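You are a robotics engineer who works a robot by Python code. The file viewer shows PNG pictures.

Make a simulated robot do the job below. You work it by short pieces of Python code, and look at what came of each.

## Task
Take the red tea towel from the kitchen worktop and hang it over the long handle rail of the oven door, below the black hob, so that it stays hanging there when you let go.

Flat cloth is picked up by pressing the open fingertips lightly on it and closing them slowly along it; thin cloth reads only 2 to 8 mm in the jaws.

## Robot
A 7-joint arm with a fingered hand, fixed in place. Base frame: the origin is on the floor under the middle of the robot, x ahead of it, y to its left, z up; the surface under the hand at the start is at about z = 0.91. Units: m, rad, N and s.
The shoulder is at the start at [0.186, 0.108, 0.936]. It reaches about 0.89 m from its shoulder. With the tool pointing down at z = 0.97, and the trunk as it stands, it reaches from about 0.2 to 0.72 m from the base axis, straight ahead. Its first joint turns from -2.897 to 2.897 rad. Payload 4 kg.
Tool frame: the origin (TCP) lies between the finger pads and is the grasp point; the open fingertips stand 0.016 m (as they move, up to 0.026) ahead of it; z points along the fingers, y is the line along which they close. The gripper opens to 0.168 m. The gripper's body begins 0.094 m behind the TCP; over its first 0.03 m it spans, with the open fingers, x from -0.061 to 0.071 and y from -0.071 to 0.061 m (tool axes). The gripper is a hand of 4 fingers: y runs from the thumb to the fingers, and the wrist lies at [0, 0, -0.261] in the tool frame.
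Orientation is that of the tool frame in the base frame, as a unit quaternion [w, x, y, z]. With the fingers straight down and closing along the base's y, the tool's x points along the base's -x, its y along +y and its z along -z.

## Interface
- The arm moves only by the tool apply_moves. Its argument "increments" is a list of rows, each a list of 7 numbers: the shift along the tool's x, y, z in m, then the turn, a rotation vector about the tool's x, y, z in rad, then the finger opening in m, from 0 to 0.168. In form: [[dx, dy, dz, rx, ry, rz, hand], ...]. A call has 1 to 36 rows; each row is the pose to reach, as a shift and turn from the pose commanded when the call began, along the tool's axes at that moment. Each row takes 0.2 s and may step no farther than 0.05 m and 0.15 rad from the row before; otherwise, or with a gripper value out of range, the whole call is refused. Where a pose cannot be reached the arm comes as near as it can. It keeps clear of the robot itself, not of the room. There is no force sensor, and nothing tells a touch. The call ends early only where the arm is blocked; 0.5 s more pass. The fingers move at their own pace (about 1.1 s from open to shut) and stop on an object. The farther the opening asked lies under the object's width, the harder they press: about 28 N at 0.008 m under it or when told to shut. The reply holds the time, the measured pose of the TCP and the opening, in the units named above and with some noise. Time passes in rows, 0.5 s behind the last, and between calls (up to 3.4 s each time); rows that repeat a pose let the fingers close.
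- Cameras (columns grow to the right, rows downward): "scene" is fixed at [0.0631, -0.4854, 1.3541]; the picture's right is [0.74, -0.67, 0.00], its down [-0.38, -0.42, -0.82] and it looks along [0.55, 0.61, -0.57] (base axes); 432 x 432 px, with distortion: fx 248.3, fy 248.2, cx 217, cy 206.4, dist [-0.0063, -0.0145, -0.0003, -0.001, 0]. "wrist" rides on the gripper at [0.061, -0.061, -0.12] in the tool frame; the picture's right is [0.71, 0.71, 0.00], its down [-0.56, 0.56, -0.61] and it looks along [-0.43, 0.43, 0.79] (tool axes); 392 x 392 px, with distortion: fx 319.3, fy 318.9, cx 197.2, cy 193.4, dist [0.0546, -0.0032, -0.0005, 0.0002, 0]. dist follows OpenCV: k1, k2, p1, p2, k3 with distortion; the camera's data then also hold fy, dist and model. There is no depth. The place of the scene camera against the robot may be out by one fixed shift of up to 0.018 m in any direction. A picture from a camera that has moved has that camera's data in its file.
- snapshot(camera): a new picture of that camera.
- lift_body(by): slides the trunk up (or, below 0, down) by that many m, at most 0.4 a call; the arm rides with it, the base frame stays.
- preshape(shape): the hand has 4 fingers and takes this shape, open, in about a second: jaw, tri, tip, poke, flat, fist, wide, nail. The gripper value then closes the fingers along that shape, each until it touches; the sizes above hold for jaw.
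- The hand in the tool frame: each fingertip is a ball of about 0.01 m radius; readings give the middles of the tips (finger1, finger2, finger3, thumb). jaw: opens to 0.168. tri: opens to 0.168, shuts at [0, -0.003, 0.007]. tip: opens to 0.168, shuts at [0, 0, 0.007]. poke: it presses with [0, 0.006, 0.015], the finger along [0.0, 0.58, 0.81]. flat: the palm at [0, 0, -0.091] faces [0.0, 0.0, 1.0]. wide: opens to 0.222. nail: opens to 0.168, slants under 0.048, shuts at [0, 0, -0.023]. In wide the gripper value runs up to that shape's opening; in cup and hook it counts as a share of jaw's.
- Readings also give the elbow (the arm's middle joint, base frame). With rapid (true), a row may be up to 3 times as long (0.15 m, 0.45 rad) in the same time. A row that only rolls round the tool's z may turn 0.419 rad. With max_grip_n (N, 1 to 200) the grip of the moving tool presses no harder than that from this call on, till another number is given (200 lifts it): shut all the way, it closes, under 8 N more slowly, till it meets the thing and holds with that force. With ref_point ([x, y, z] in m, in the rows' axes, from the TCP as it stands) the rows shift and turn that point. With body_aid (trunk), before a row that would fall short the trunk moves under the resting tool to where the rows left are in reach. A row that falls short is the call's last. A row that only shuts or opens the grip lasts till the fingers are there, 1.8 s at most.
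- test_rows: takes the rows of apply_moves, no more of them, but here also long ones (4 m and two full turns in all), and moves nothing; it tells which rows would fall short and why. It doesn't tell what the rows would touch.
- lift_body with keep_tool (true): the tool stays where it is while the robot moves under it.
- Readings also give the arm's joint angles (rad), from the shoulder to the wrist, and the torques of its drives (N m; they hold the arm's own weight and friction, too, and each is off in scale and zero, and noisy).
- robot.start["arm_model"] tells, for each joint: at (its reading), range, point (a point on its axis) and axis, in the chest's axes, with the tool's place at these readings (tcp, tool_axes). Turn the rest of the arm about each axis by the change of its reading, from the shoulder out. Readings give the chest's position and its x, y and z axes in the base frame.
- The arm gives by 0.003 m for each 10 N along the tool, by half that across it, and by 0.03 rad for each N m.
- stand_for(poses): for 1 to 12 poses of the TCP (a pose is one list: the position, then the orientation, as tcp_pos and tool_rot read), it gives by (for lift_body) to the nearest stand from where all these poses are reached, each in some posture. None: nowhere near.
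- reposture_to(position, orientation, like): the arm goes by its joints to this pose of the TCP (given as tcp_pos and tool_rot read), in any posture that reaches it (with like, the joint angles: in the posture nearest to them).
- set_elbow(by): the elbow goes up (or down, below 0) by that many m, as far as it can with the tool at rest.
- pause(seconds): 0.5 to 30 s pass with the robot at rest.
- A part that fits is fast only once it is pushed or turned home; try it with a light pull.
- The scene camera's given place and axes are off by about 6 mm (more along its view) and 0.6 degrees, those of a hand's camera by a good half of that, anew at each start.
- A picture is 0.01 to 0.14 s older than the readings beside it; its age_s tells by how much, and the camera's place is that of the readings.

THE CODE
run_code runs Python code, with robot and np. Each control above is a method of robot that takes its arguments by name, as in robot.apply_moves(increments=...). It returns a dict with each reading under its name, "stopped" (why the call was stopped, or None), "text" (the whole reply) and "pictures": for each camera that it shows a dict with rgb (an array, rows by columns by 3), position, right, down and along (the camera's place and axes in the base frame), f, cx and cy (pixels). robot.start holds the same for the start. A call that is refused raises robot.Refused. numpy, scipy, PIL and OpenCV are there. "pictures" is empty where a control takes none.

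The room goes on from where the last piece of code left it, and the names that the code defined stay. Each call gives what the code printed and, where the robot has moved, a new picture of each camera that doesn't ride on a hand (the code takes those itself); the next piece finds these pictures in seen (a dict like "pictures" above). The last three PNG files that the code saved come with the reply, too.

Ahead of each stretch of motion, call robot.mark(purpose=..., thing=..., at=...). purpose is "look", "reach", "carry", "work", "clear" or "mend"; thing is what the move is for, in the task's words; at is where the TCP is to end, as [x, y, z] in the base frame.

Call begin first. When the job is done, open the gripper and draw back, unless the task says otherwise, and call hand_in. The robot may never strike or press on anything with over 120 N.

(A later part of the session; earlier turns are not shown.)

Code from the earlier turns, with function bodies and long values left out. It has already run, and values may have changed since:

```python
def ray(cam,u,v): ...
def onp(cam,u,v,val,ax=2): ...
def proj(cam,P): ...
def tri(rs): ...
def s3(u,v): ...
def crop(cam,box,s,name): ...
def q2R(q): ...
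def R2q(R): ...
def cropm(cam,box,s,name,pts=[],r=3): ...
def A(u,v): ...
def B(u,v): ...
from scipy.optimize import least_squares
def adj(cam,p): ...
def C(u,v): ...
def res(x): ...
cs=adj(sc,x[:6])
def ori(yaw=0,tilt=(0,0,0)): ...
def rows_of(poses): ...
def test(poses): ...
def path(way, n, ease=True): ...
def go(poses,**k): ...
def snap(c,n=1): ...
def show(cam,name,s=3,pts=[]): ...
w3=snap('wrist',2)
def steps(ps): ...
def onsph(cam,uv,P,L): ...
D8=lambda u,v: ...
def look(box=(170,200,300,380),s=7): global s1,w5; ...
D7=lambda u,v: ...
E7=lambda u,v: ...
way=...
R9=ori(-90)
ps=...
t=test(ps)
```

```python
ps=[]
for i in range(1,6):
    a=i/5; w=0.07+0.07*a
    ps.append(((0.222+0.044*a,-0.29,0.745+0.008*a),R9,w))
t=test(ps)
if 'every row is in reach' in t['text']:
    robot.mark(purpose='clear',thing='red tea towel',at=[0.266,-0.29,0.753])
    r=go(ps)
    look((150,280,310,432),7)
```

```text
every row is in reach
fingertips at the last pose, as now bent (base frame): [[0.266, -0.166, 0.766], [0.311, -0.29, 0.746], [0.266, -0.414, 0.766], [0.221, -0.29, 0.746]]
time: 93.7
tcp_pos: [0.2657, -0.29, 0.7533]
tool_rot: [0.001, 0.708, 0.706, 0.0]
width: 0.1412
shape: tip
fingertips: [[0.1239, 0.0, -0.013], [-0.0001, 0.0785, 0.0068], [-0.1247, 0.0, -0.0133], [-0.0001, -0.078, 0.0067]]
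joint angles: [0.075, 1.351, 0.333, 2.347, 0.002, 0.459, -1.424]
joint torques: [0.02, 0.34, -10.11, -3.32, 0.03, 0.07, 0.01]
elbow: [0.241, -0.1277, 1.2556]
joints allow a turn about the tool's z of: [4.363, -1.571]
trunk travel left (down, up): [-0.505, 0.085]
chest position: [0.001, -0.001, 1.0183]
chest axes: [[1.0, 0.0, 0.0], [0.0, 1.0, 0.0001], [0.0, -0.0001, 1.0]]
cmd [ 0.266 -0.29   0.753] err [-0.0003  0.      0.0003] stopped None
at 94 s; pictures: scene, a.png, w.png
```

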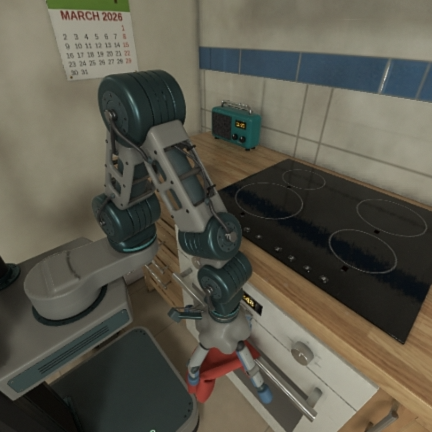

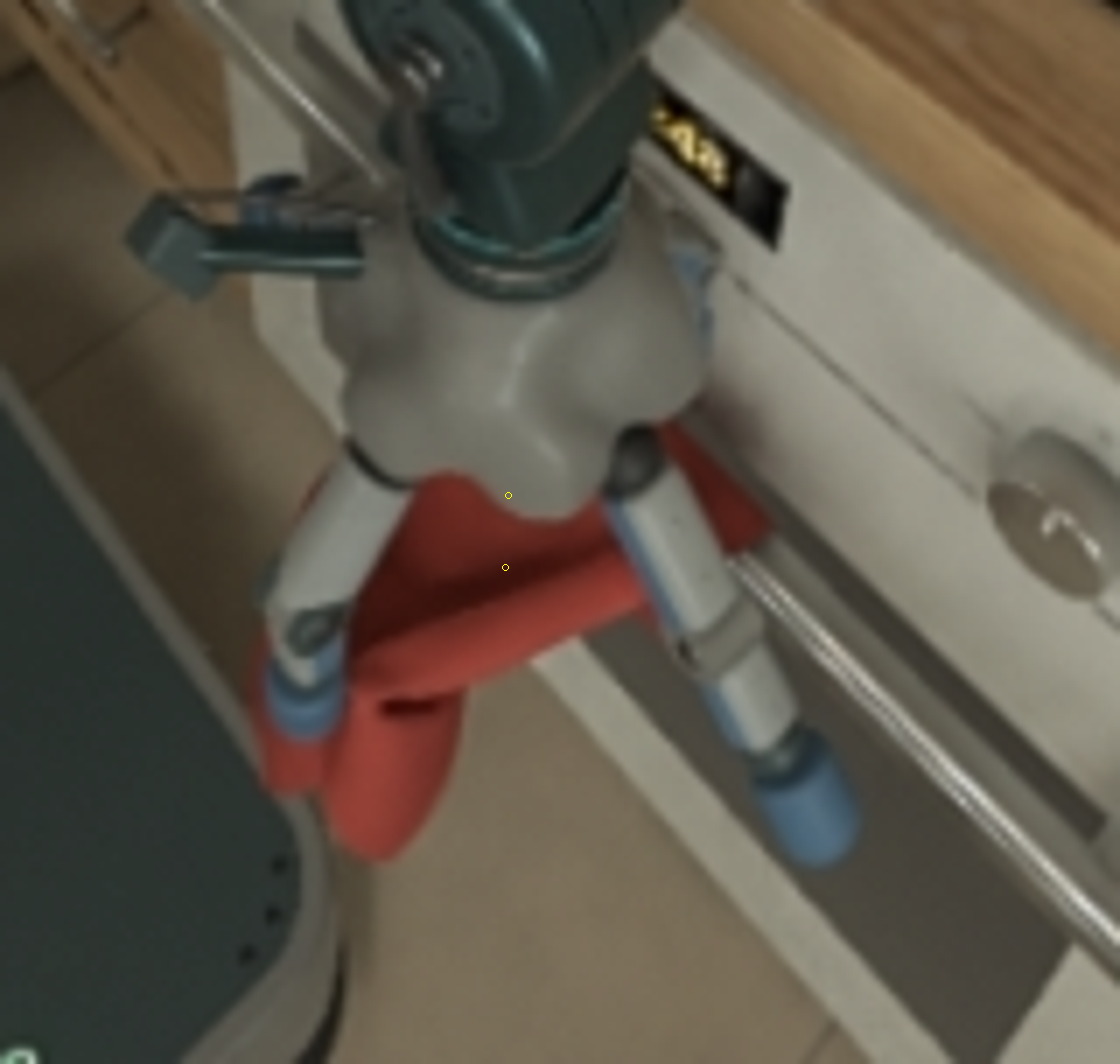

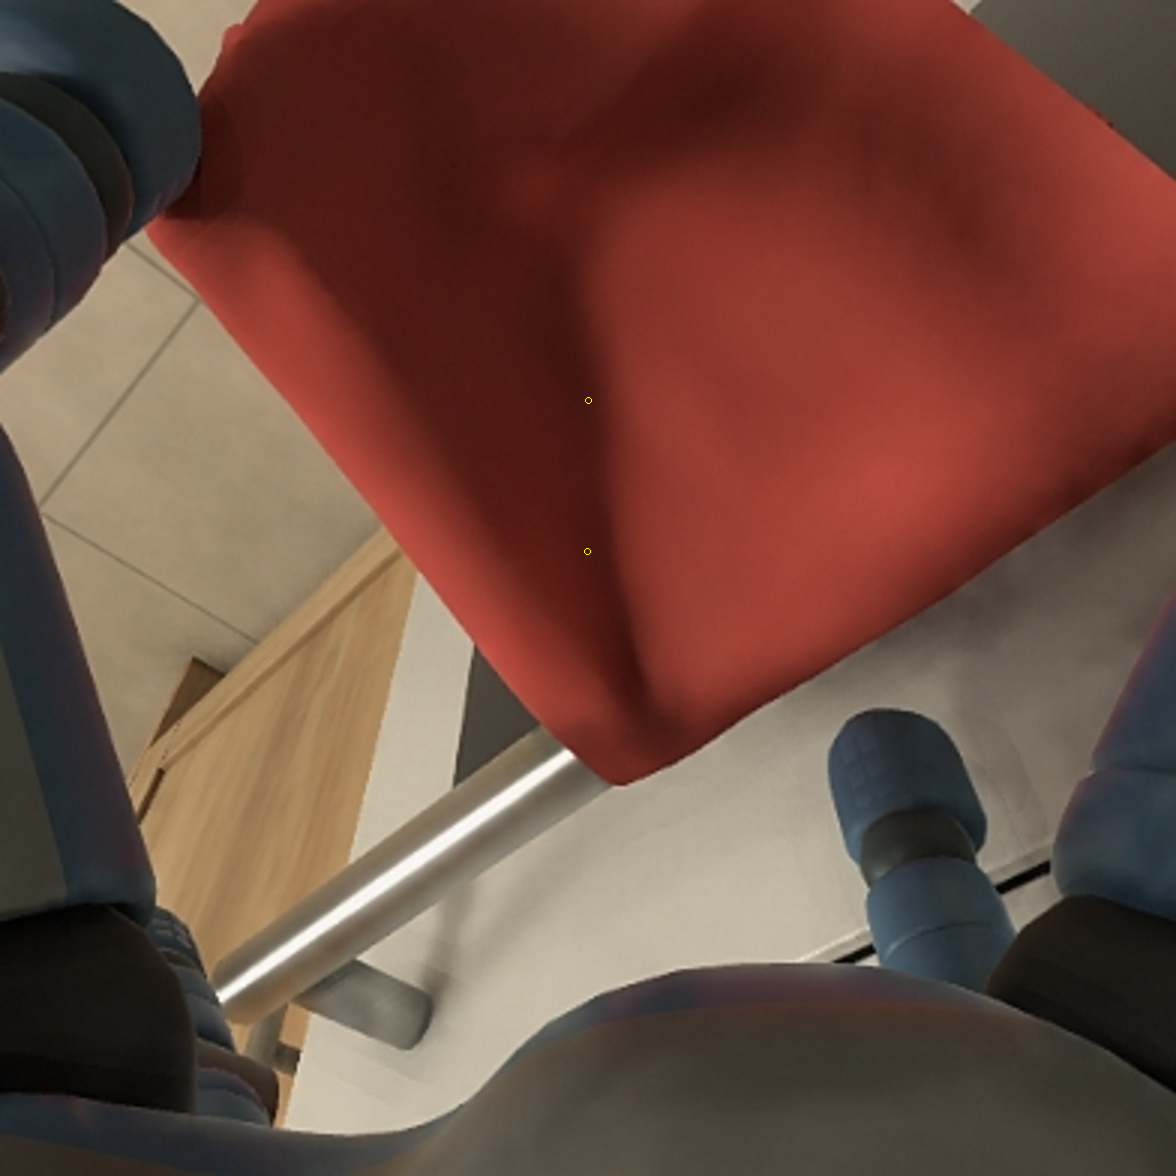

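```python
w6=snap('wrist',6); s6=snap('scene',8)
T=np.array(r['tcp_pos'])+np.array(r['fingertips'])@q2R(r['tool_rot']).T; print(T)
def gam(c,g=0.6):
    d=dict(c); d['rgb']=(np.clip((c['rgb']/255.)**g*1.2,0,1)*255).astype(np.uint8); return d
cropm(gam(w6),(0,0,130,130),9,'w.png',proj(w6,T[3]))
cropm(gam(s6,0.8),(175,345,245,415),16,'a.png',proj(cs,T[3]))
cropm(gam(w3),(130,110,270,250),8,'b.png')
```

```text
[[ 0.266  -0.1661  0.7661]
 [ 0.3442 -0.2903  0.7466]
 [ 0.2653 -0.4147  0.7668]
 [ 0.1877 -0.2899  0.7465]]
at 96 s; pictures: w.png, a.png, b.png
```

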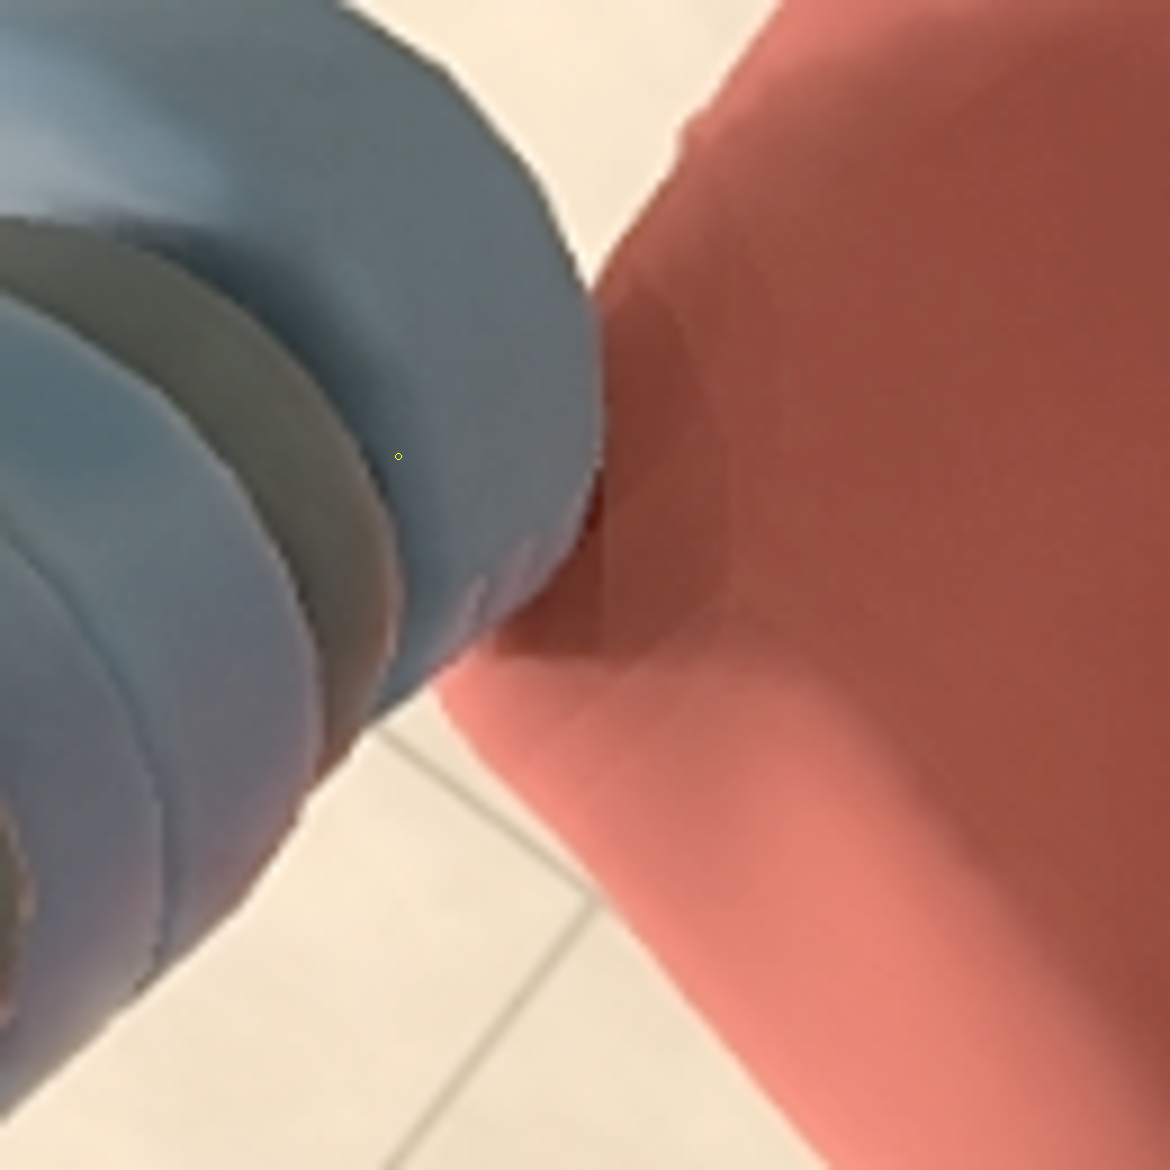

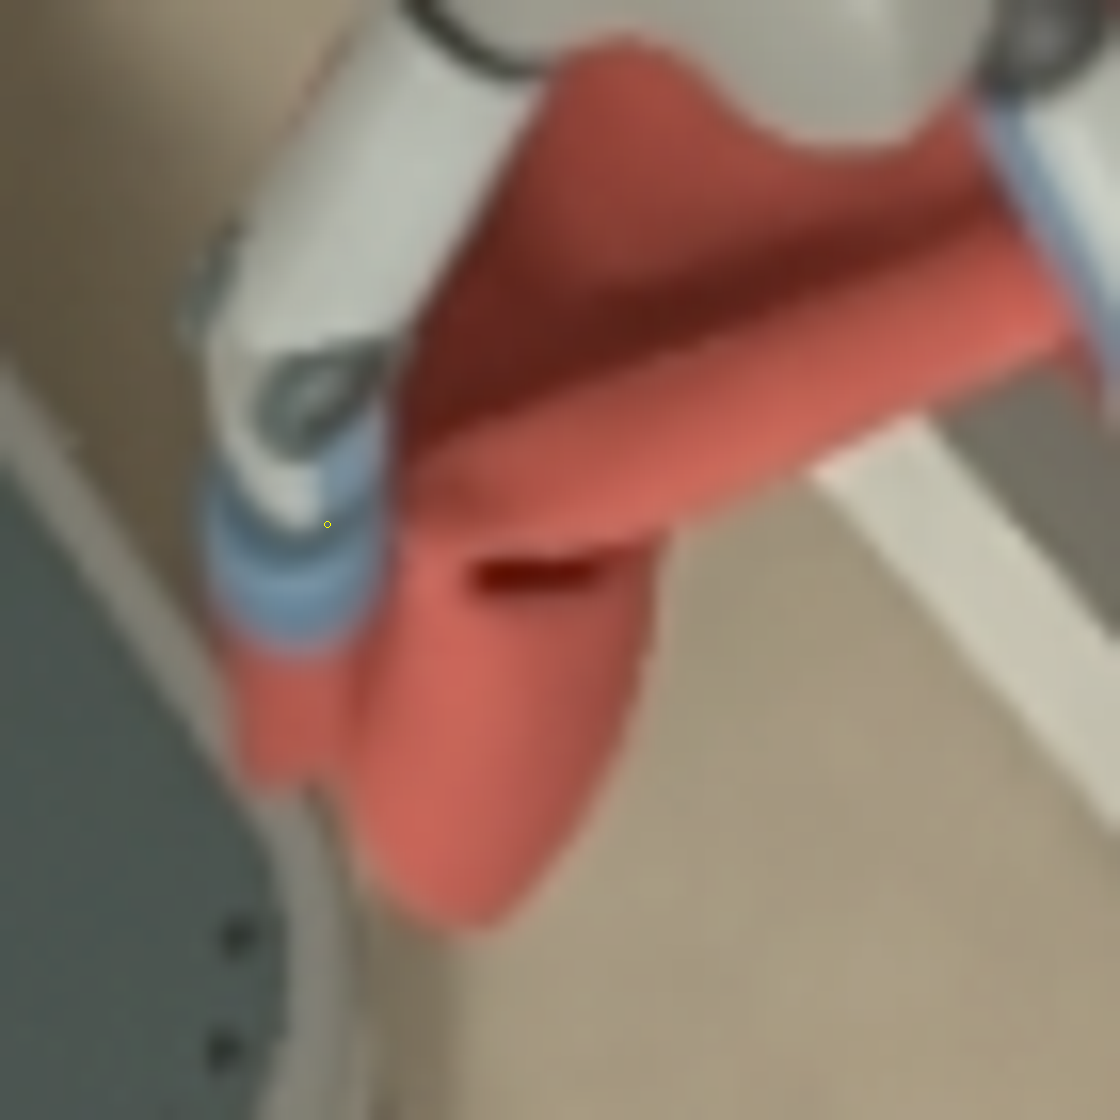

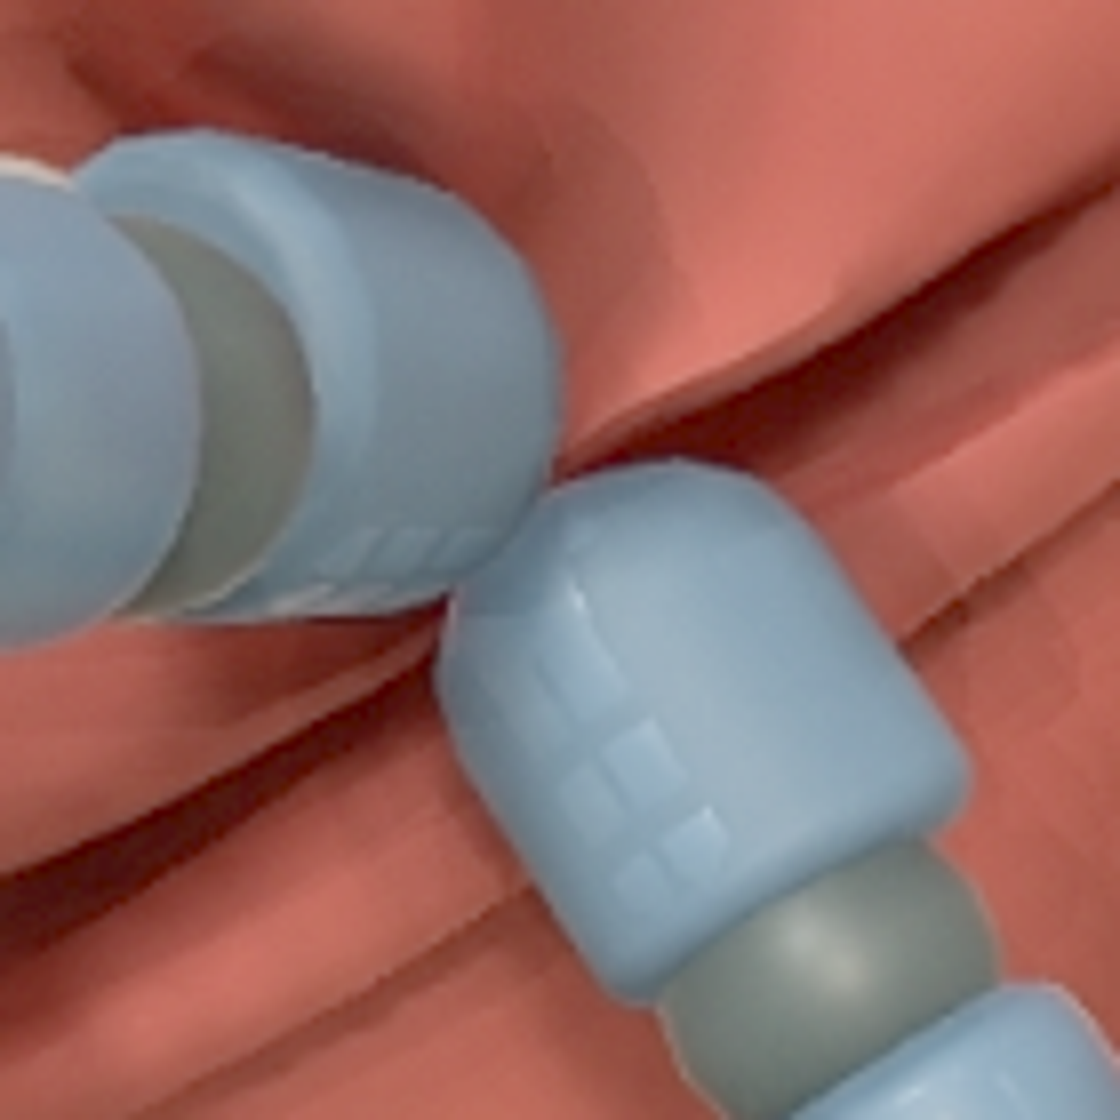

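```python
def wcam(p,q):
    R=q2R(q); Rn=q2R(r['tool_rot']); pn=np.array(r['tcp_pos'])
    c=dict(w6); c['position']=np.array(p)+R@Rn.T@(w6['position']-pn)
    for k in('right','down','along'): c[k]=R@Rn.T@w6[k]
    return c
cA=wcam((0.2223,-0.2903,0.7445),[0.001,0.708,0.706,-0.001]); cB=wcam((0.3855,-0.2508,0.99),[0.001,0.924,0.383,0.0])
obs=[(w6,s3(225,963)),(w6,s3(535,731)),(w6,s3(270,1008)),(w6,s3(605,783)),
     (cA,s3(345,1040)),(cA,s3(660,838)),(cA,s3(395,1086)),(cA,s3(732,899)),
     (cB,s3(463,600)),(cB,s3(494,580)),(cs,B(200,882)),(cs,B(300,838))]
def f(x):
    o_=[]
    for c,uv in obs:
        o,d=ray(c,*uv); d2=d[[0,2]]/np.linalg.norm(d[[0,2]]); v=x[:2]-o[[0,2]]
        o_.append(abs(v[0]*d2[1]-v[1]*d2[0])-x[2])
    return np.array(o_)
s_=least_squares(f,[0.33,0.705,0.011]); print(s_.x,s_.fun*1000)
rx,rz,rr=s_.x
ys=np.arange(-0.5,-0.19,0.025)
show(w6,'w.png',3,np.r_[proj(w6,np.array([(rx,y,rz+rr) for y in ys])),proj(w6,T)])
cropm(gam(w6,0.8),(250,210,370,330),9,'a.png',proj(w6,T))
```

```text
[0.3259 0.7167 0.0097] [-0.6972  1.2526 -0.0163 -0.8905 -1.8022  1.1663  1.4761  0.6453 -2.0279
 -0.3373  1.843  -0.6117]
at 96 s; pictures: w.png, a.png
```

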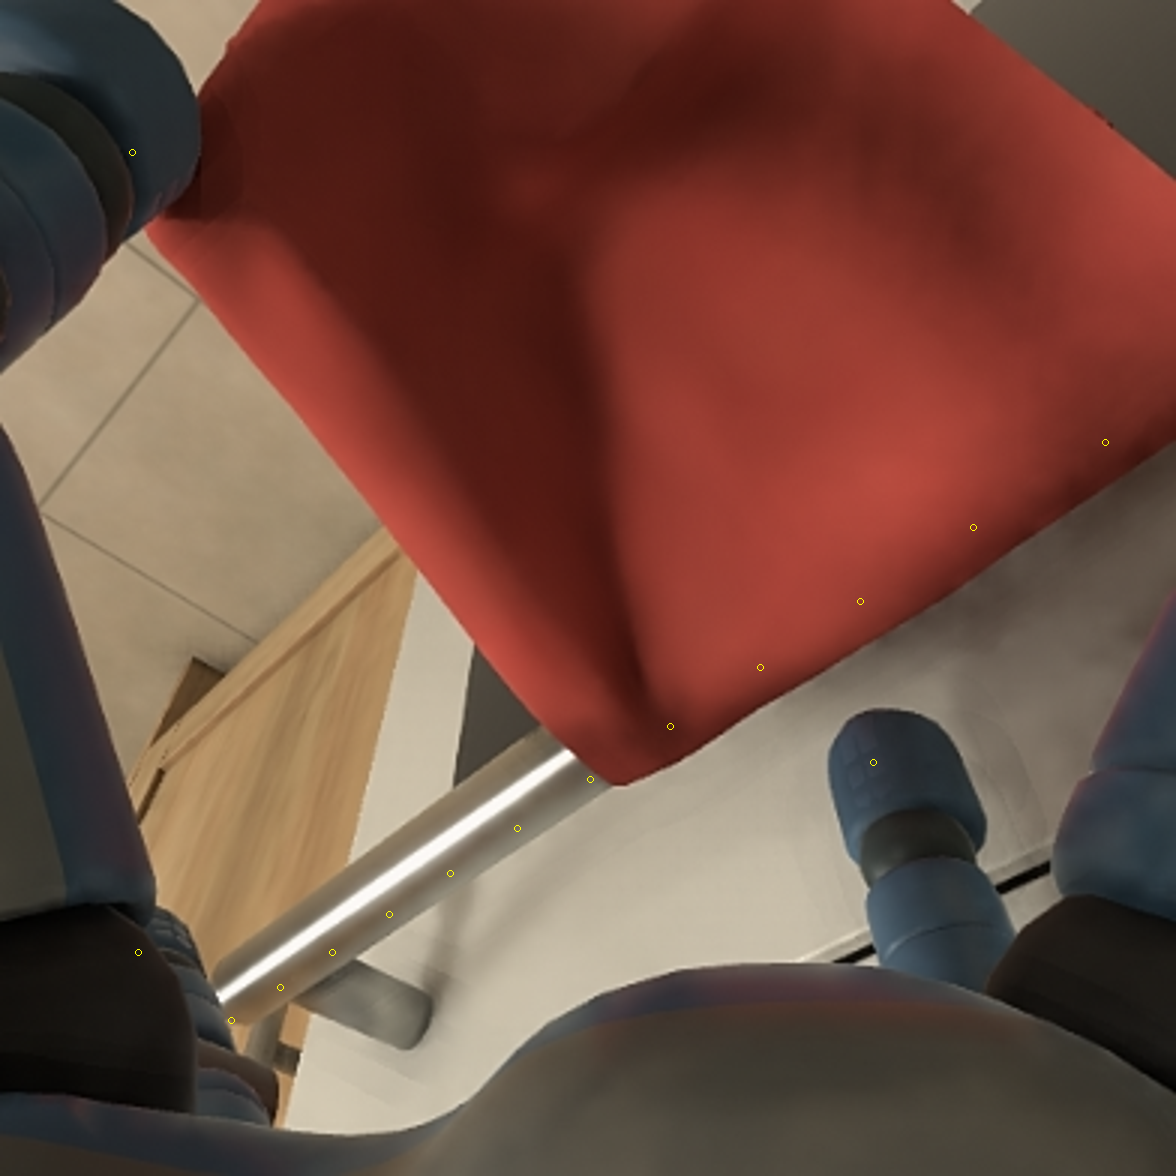

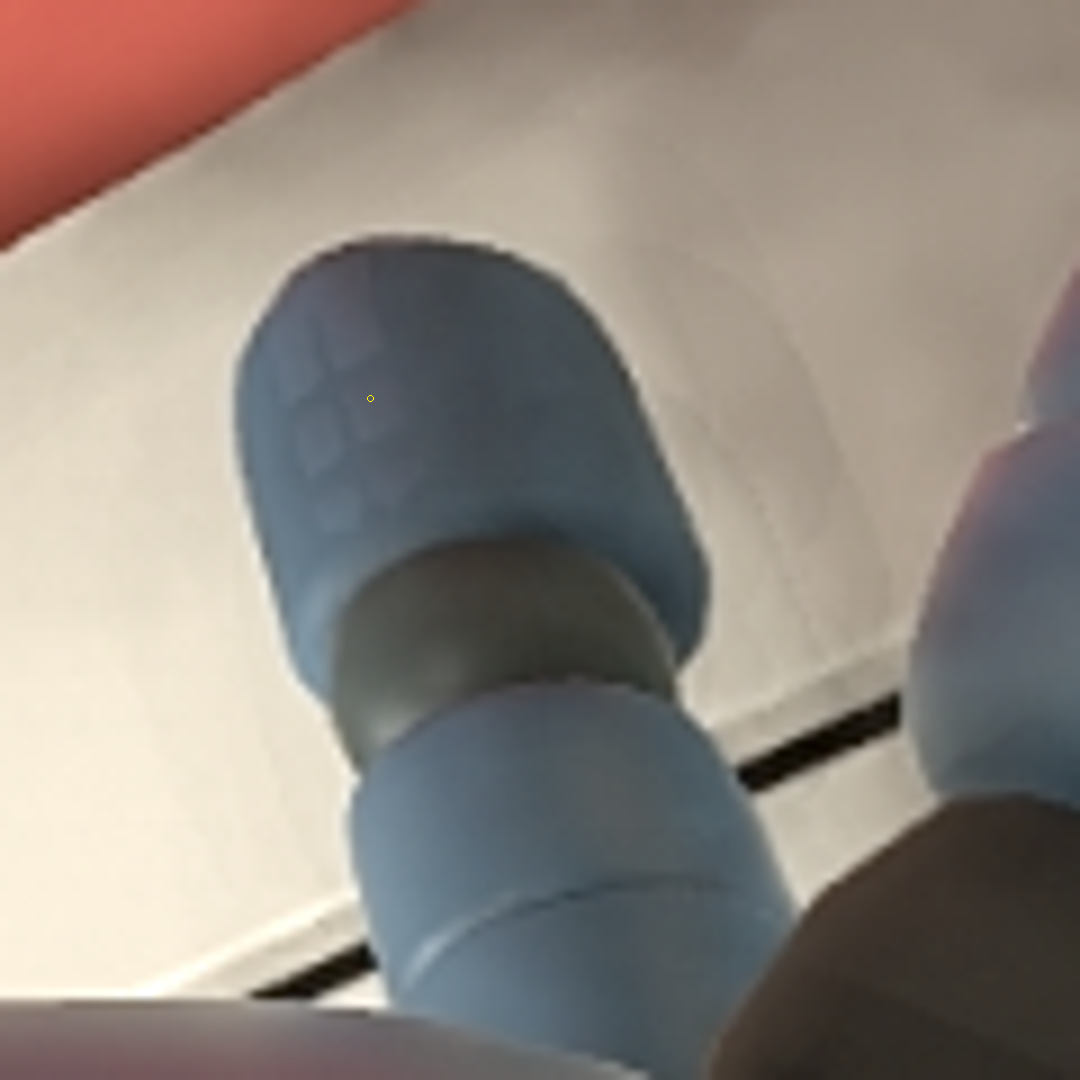

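```python
tq0=np.array(r['joint torques'])
ps=[((0.263,-0.29,0.753),R9,0.130),((0.260,-0.29,0.751),R9,0.120),((0.259,-0.29,0.747),R9,0.118),((0.259,-0.29,0.743),R9,0.118)]
robot.mark(purpose='mend',thing='red tea towel',at=[0.259,-0.29,0.743])
r=go(ps)
T=np.array(r['tcp_pos'])+np.array(r['fingertips'])@q2R(r['tool_rot']).T; print(T)
look((150,280,310,432),7)
```

```text
time: 96.9
tcp_pos: [0.2596, -0.2904, 0.7431]
tool_rot: [0.001, 0.708, 0.706, 0.0]
width: 0.1058
shape: tip
fingertips: [[0.1229, 0.0, -0.0112], [-0.0009, 0.0614, 0.0066], [-0.1229, -0.0006, -0.0114], [-0.0006, -0.0634, 0.0072]]
joint angles: [0.089, 1.361, 0.365, 2.356, -0.002, 0.419, -1.449]
joint torques: [0.25, 0.18, -9.38, -2.98, 0.12, -0.05, 0.01]
elbow: [0.242, -0.141, 1.2527]
joints allow a turn about the tool's z of: [4.363, -1.571]
trunk travel left (down, up): [-0.505, 0.085]
chest position: [0.0009, -0.0008, 1.0183]
chest axes: [[1.0, 0.0, 0.0001], [0.0, 1.0, -0.0001], [-0.0001, 0.0001, 1.0]]
cmd [ 0.259 -0.29   0.743] err [ 0.0006 -0.0004  0.0001] stopped None
[[ 0.2599 -0.1675  0.7541]
 [ 0.321  -0.2915  0.7366]
 [ 0.2586 -0.4133  0.7547]
 [ 0.1962 -0.2908  0.7358]]
at 97 s; pictures: scene, a.png, w.png
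```

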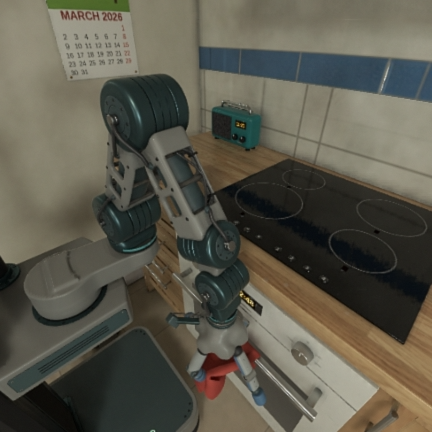

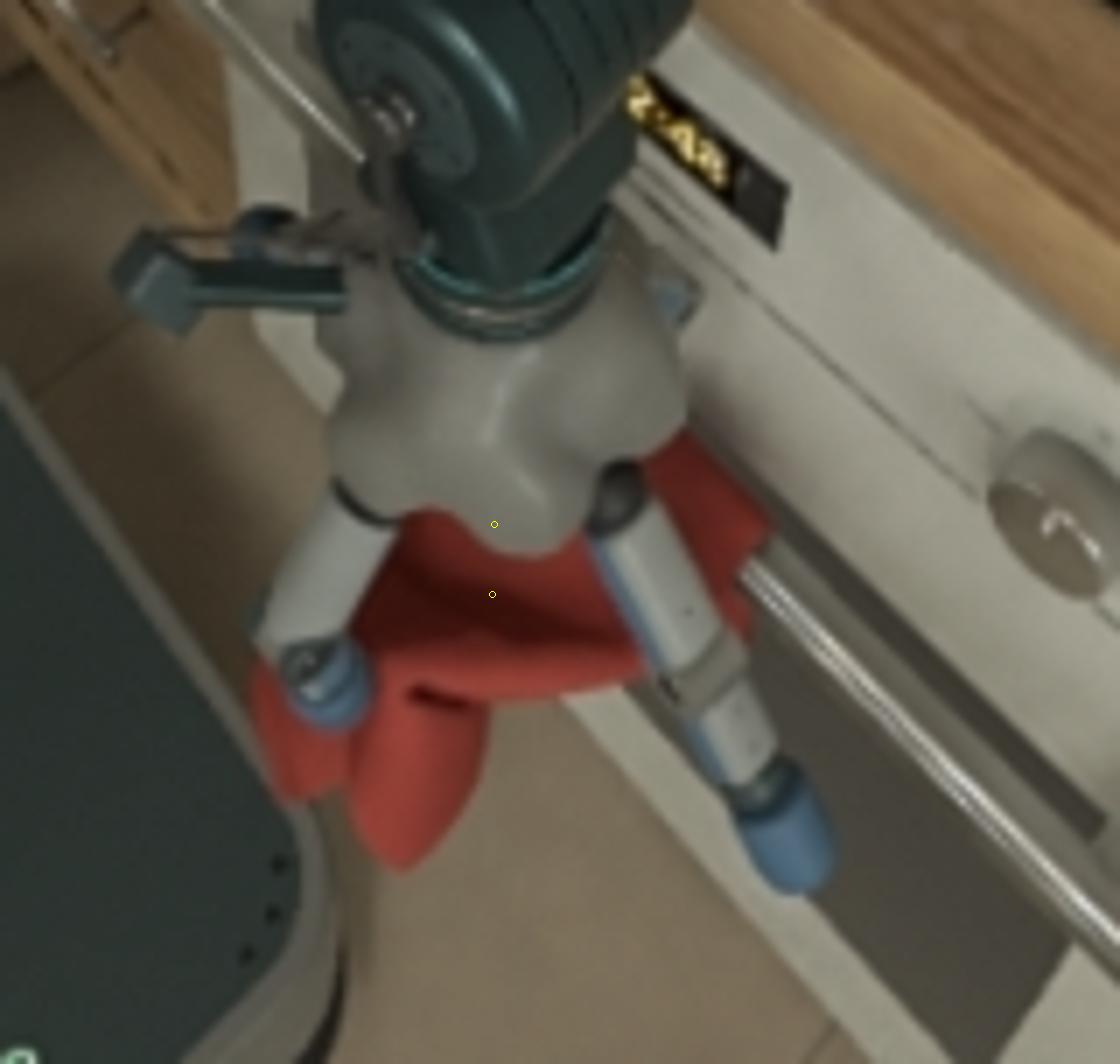

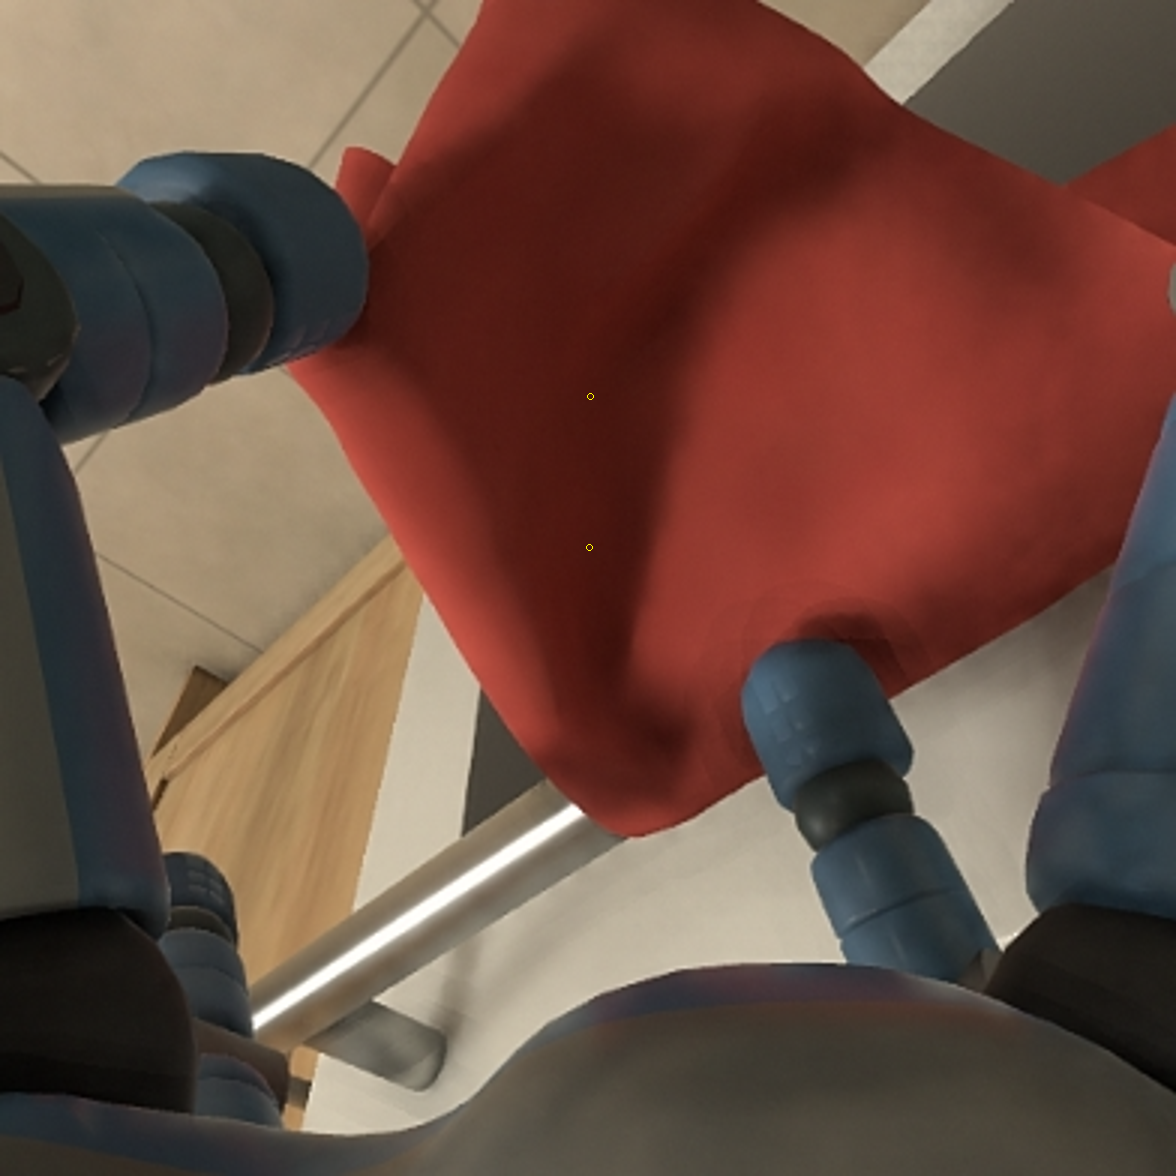

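```python
ps=[((0.2585,-0.29,0.7415),R9,0.122),((0.258,-0.29,0.739),R9,0.122),((0.258,-0.29,0.737),R9,0.122)]
robot.mark(purpose='mend',thing='red tea towel',at=[0.258,-0.29,0.737])
r=go(ps)
T=np.array(r['tcp_pos'])+np.array(r['fingertips'])@q2R(r['tool_rot']).T; print(T)
look((150,280,310,432),7)
```

```text
time: 98.6
tcp_pos: [0.2598, -0.2901, 0.7384]
tool_rot: [0.007, 0.707, 0.707, 0.003]
width: 0.12
shape: tip
fingertips: [[0.1245, -0.0001, -0.0124], [-0.0003, 0.0718, 0.0059], [-0.1238, 0.0004, -0.0133], [0.0003, -0.0702, 0.0063]]
joint angles: [0.094, 1.37, 0.377, 2.361, -0.016, 0.398, -1.459]
joint torques: [0.6, 0.34, -7.96, -2.26, 0.87, -0.04, 0.05]
elbow: [0.238, -0.1457, 1.2513]
joints allow a turn about the tool's z of: [4.363, -1.571]
trunk travel left (down, up): [-0.505, 0.085]
chest position: [0.0008, -0.0007, 1.0183]
chest axes: [[1.0, 0.0001, 0.0002], [-0.0001, 1.0, -0.0002], [-0.0002, 0.0002, 1.0]]
cmd [ 0.258 -0.29   0.737] err [ 0.0018 -0.0001  0.0014] stopped None
[[ 0.2595 -0.1655  0.7501]
 [ 0.3317 -0.2904  0.7335]
 [ 0.26   -0.4138  0.7524]
 [ 0.1897 -0.2898  0.7311]]
at 99 s; pictures: scene, a.png, w.png
```

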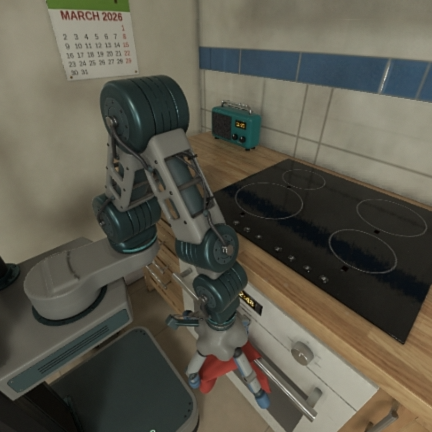

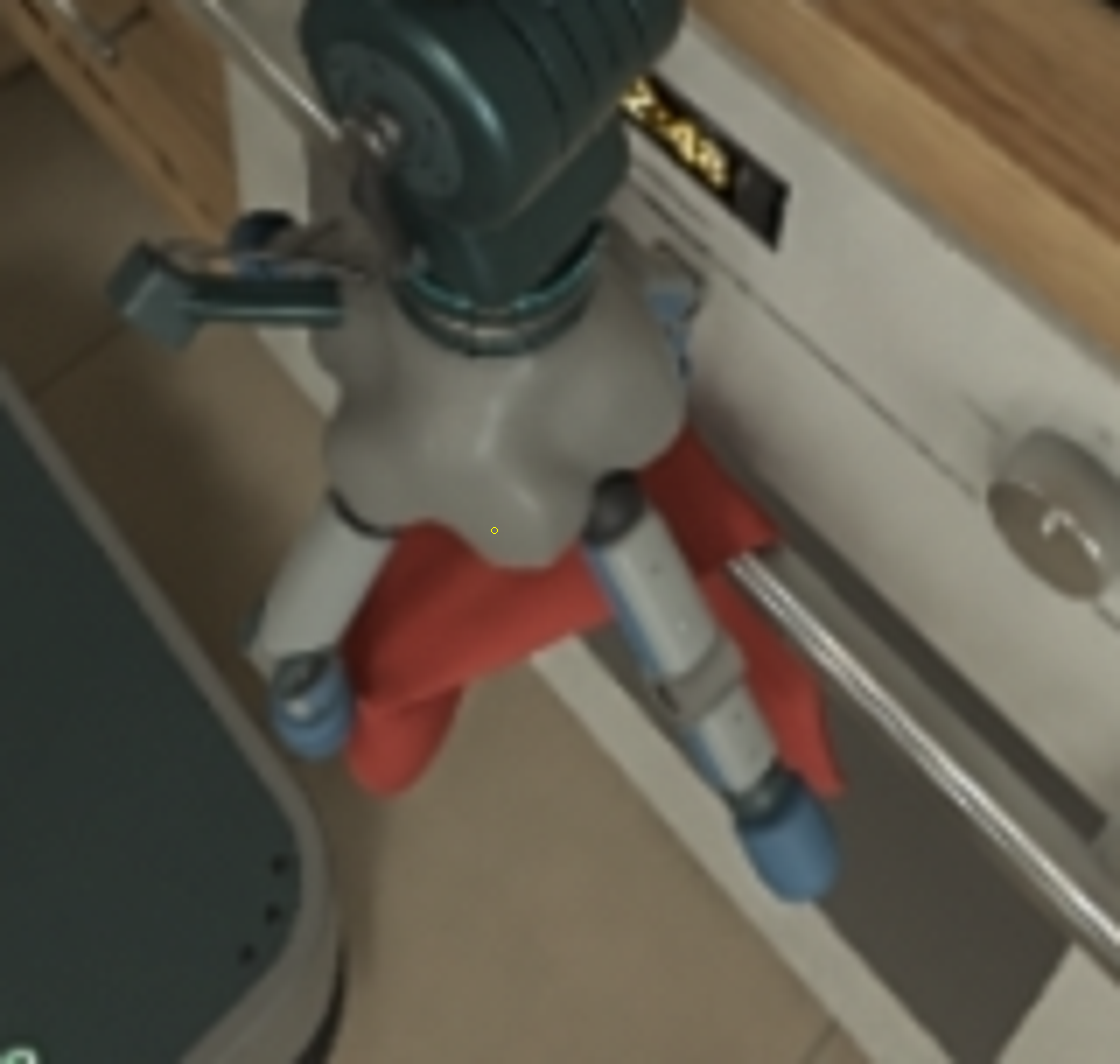

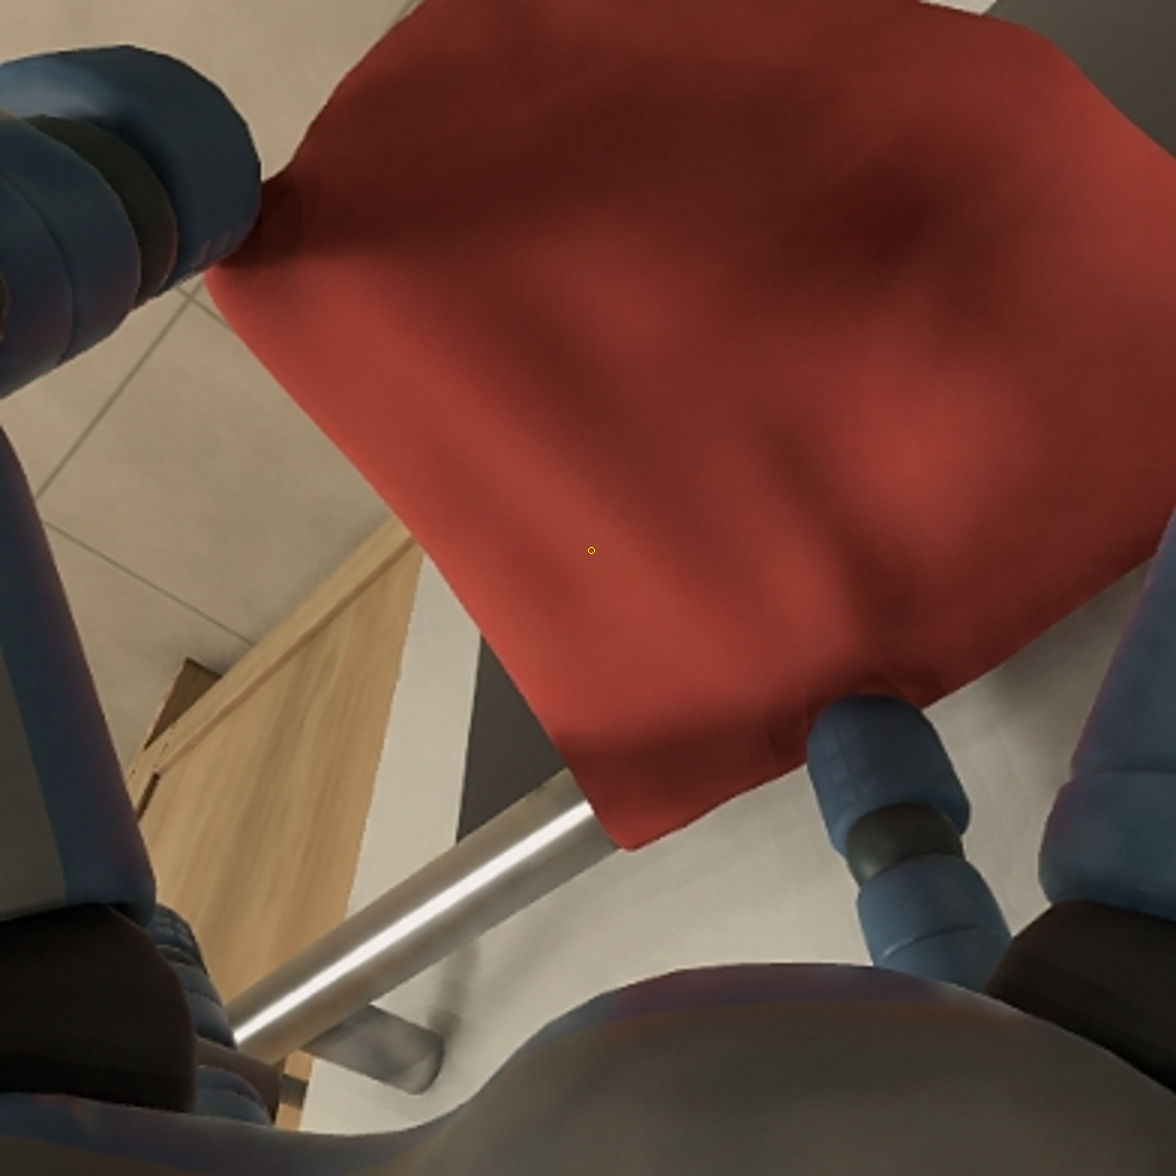

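```python
ps=[]
for i in range(1,8):
    a=i/7
    ps.append(((0.258-0.024*a,-0.29,0.737-0.0005*a),R9,0.122+0.046*a))
robot.mark(purpose='mend',thing='red tea towel',at=[0.234,-0.29,0.7365])
r=go(ps)
T=np.array(r['tcp_pos'])+np.array(r['fingertips'])@q2R(r['tool_rot']).T; print(T)
look((150,280,310,432),7)
```

```text
time: 101.1
tcp_pos: [0.2349, -0.2904, 0.7372]
tool_rot: [0.004, 0.707, 0.707, 0.001]
width: 0.1681
shape: tip
fingertips: [[0.1245, -0.0001, -0.0124], [-0.0002, 0.1003, 0.0047], [-0.1238, 0.0004, -0.0133], [0.0002, -0.0937, 0.0068]]
joint angles: [0.131, 1.412, 0.368, 2.389, -0.007, 0.382, -1.539]
joint torques: [1.04, 0.88, -9.32, -2.57, 0.98, 0.1, -0.01]
elbow: [0.2275, -0.1469, 1.2491]
joints allow a turn about the tool's z of: [4.538, -1.396]
trunk travel left (down, up): [-0.505, 0.085]
chest position: [0.0011, -0.0008, 1.0183]
chest axes: [[1.0, 0.0001, 0.0], [-0.0001, 1.0, -0.0001], [0.0, 0.0001, 1.0]]
cmd [ 0.234  -0.29    0.7365] err [ 0.0009 -0.0004  0.0007] stopped None
[[ 0.2347 -0.1658  0.7491]
 [ 0.3352 -0.2906  0.7332]
 [ 0.2352 -0.4141  0.751 ]
 [ 0.1413 -0.2902  0.7297]]
at 102 s; pictures: scene, a.png, w.png
```

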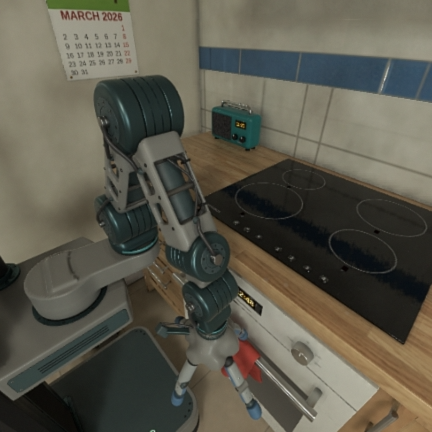

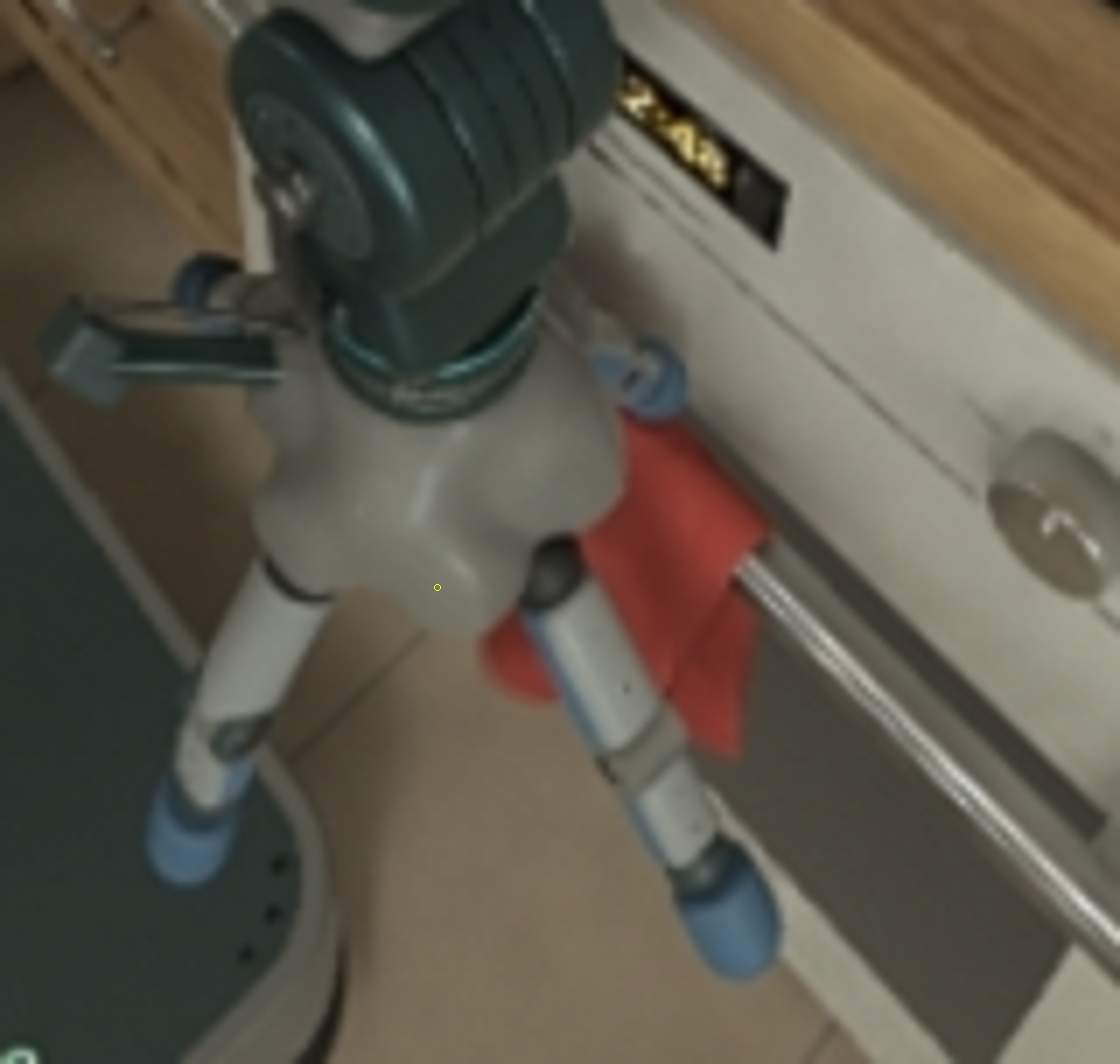

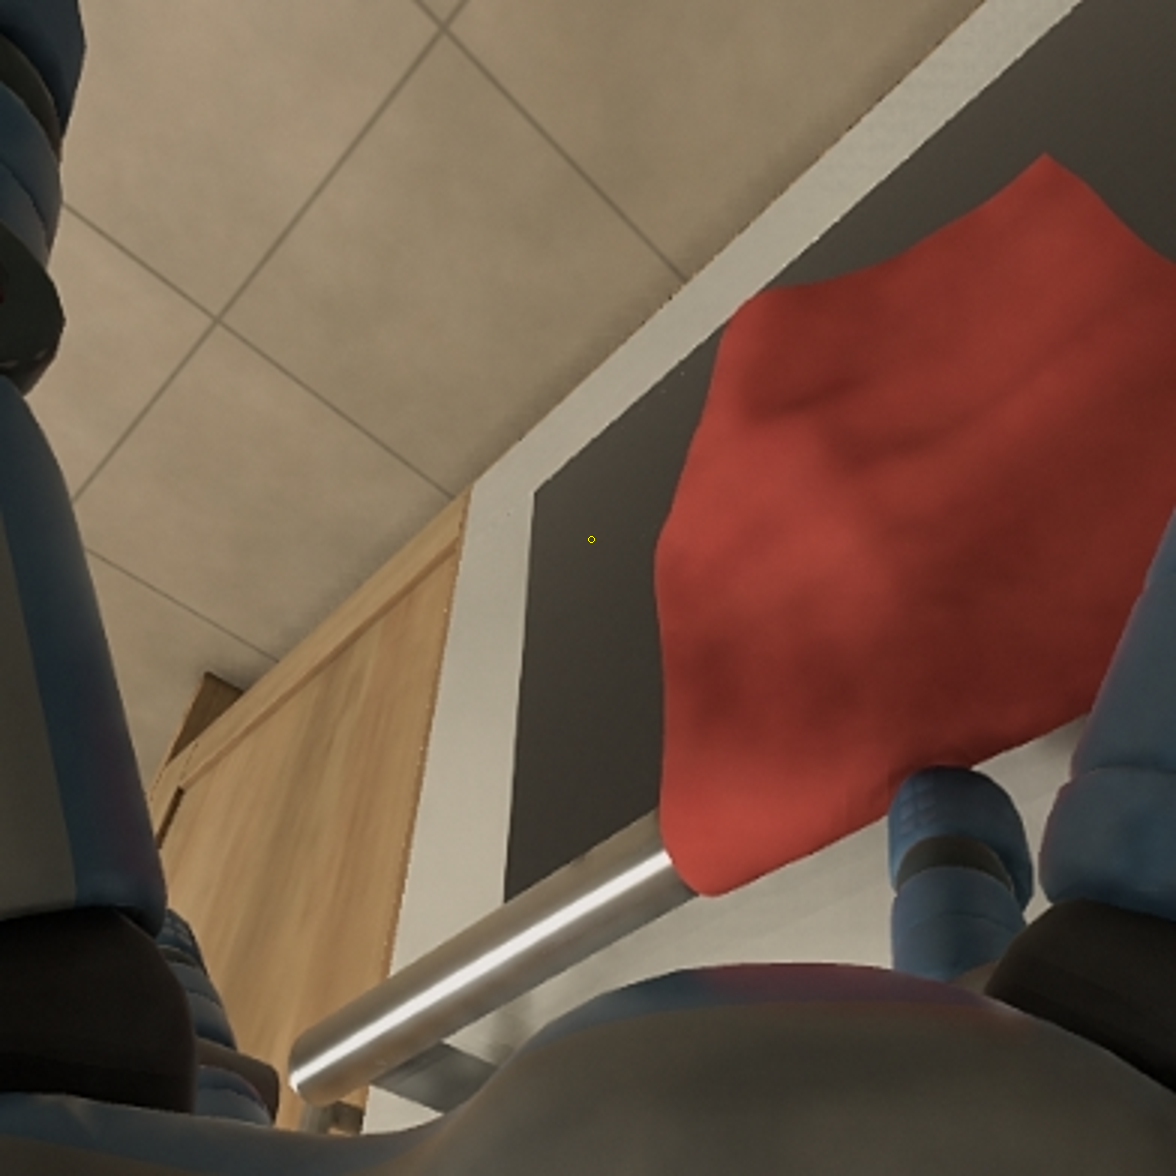

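```python
ps=[((0.2345,-0.29,0.741),R9,0.168),((0.235,-0.29,0.750),R9,0.168),((0.235,-0.29,0.763),R9,0.168),((0.235,-0.29,0.778),R9,0.168)]
robot.mark(purpose='clear',thing='red tea towel',at=[0.235,-0.29,0.778])
r=go(ps)
look((150,280,310,432),7)
```

```text
time: 103.0
tcp_pos: [0.234, -0.2895, 0.7774]
tool_rot: [0.001, 0.708, 0.707, -0.001]
width: 0.1672
shape: tip
fingertips: [[0.1244, -0.0004, -0.0131], [0.0001, 0.0935, 0.0067], [-0.1238, 0.0004, -0.0133], [0.0002, -0.0937, 0.0068]]
joint angles: [0.122, 1.414, 0.216, 2.393, 0.0, 0.531, -1.534]
joint torques: [0.41, -0.34, -8.8, -4.3, 0.14, 0.05, 0.03]
elbow: [0.2273, -0.1137, 1.265]
joints allow a turn about the tool's z of: [4.538, -1.396]
trunk travel left (down, up): [-0.505, 0.085]
chest position: [0.001, -0.001, 1.0183]
chest axes: [[1.0, -0.0001, 0.0], [0.0001, 1.0, 0.0001], [0.0, -0.0001, 1.0]]
cmd [ 0.235 -0.29   0.778] err [-0.001   0.0005 -0.0006] stopped None
at 103 s; pictures: scene, a.png, w.png
```

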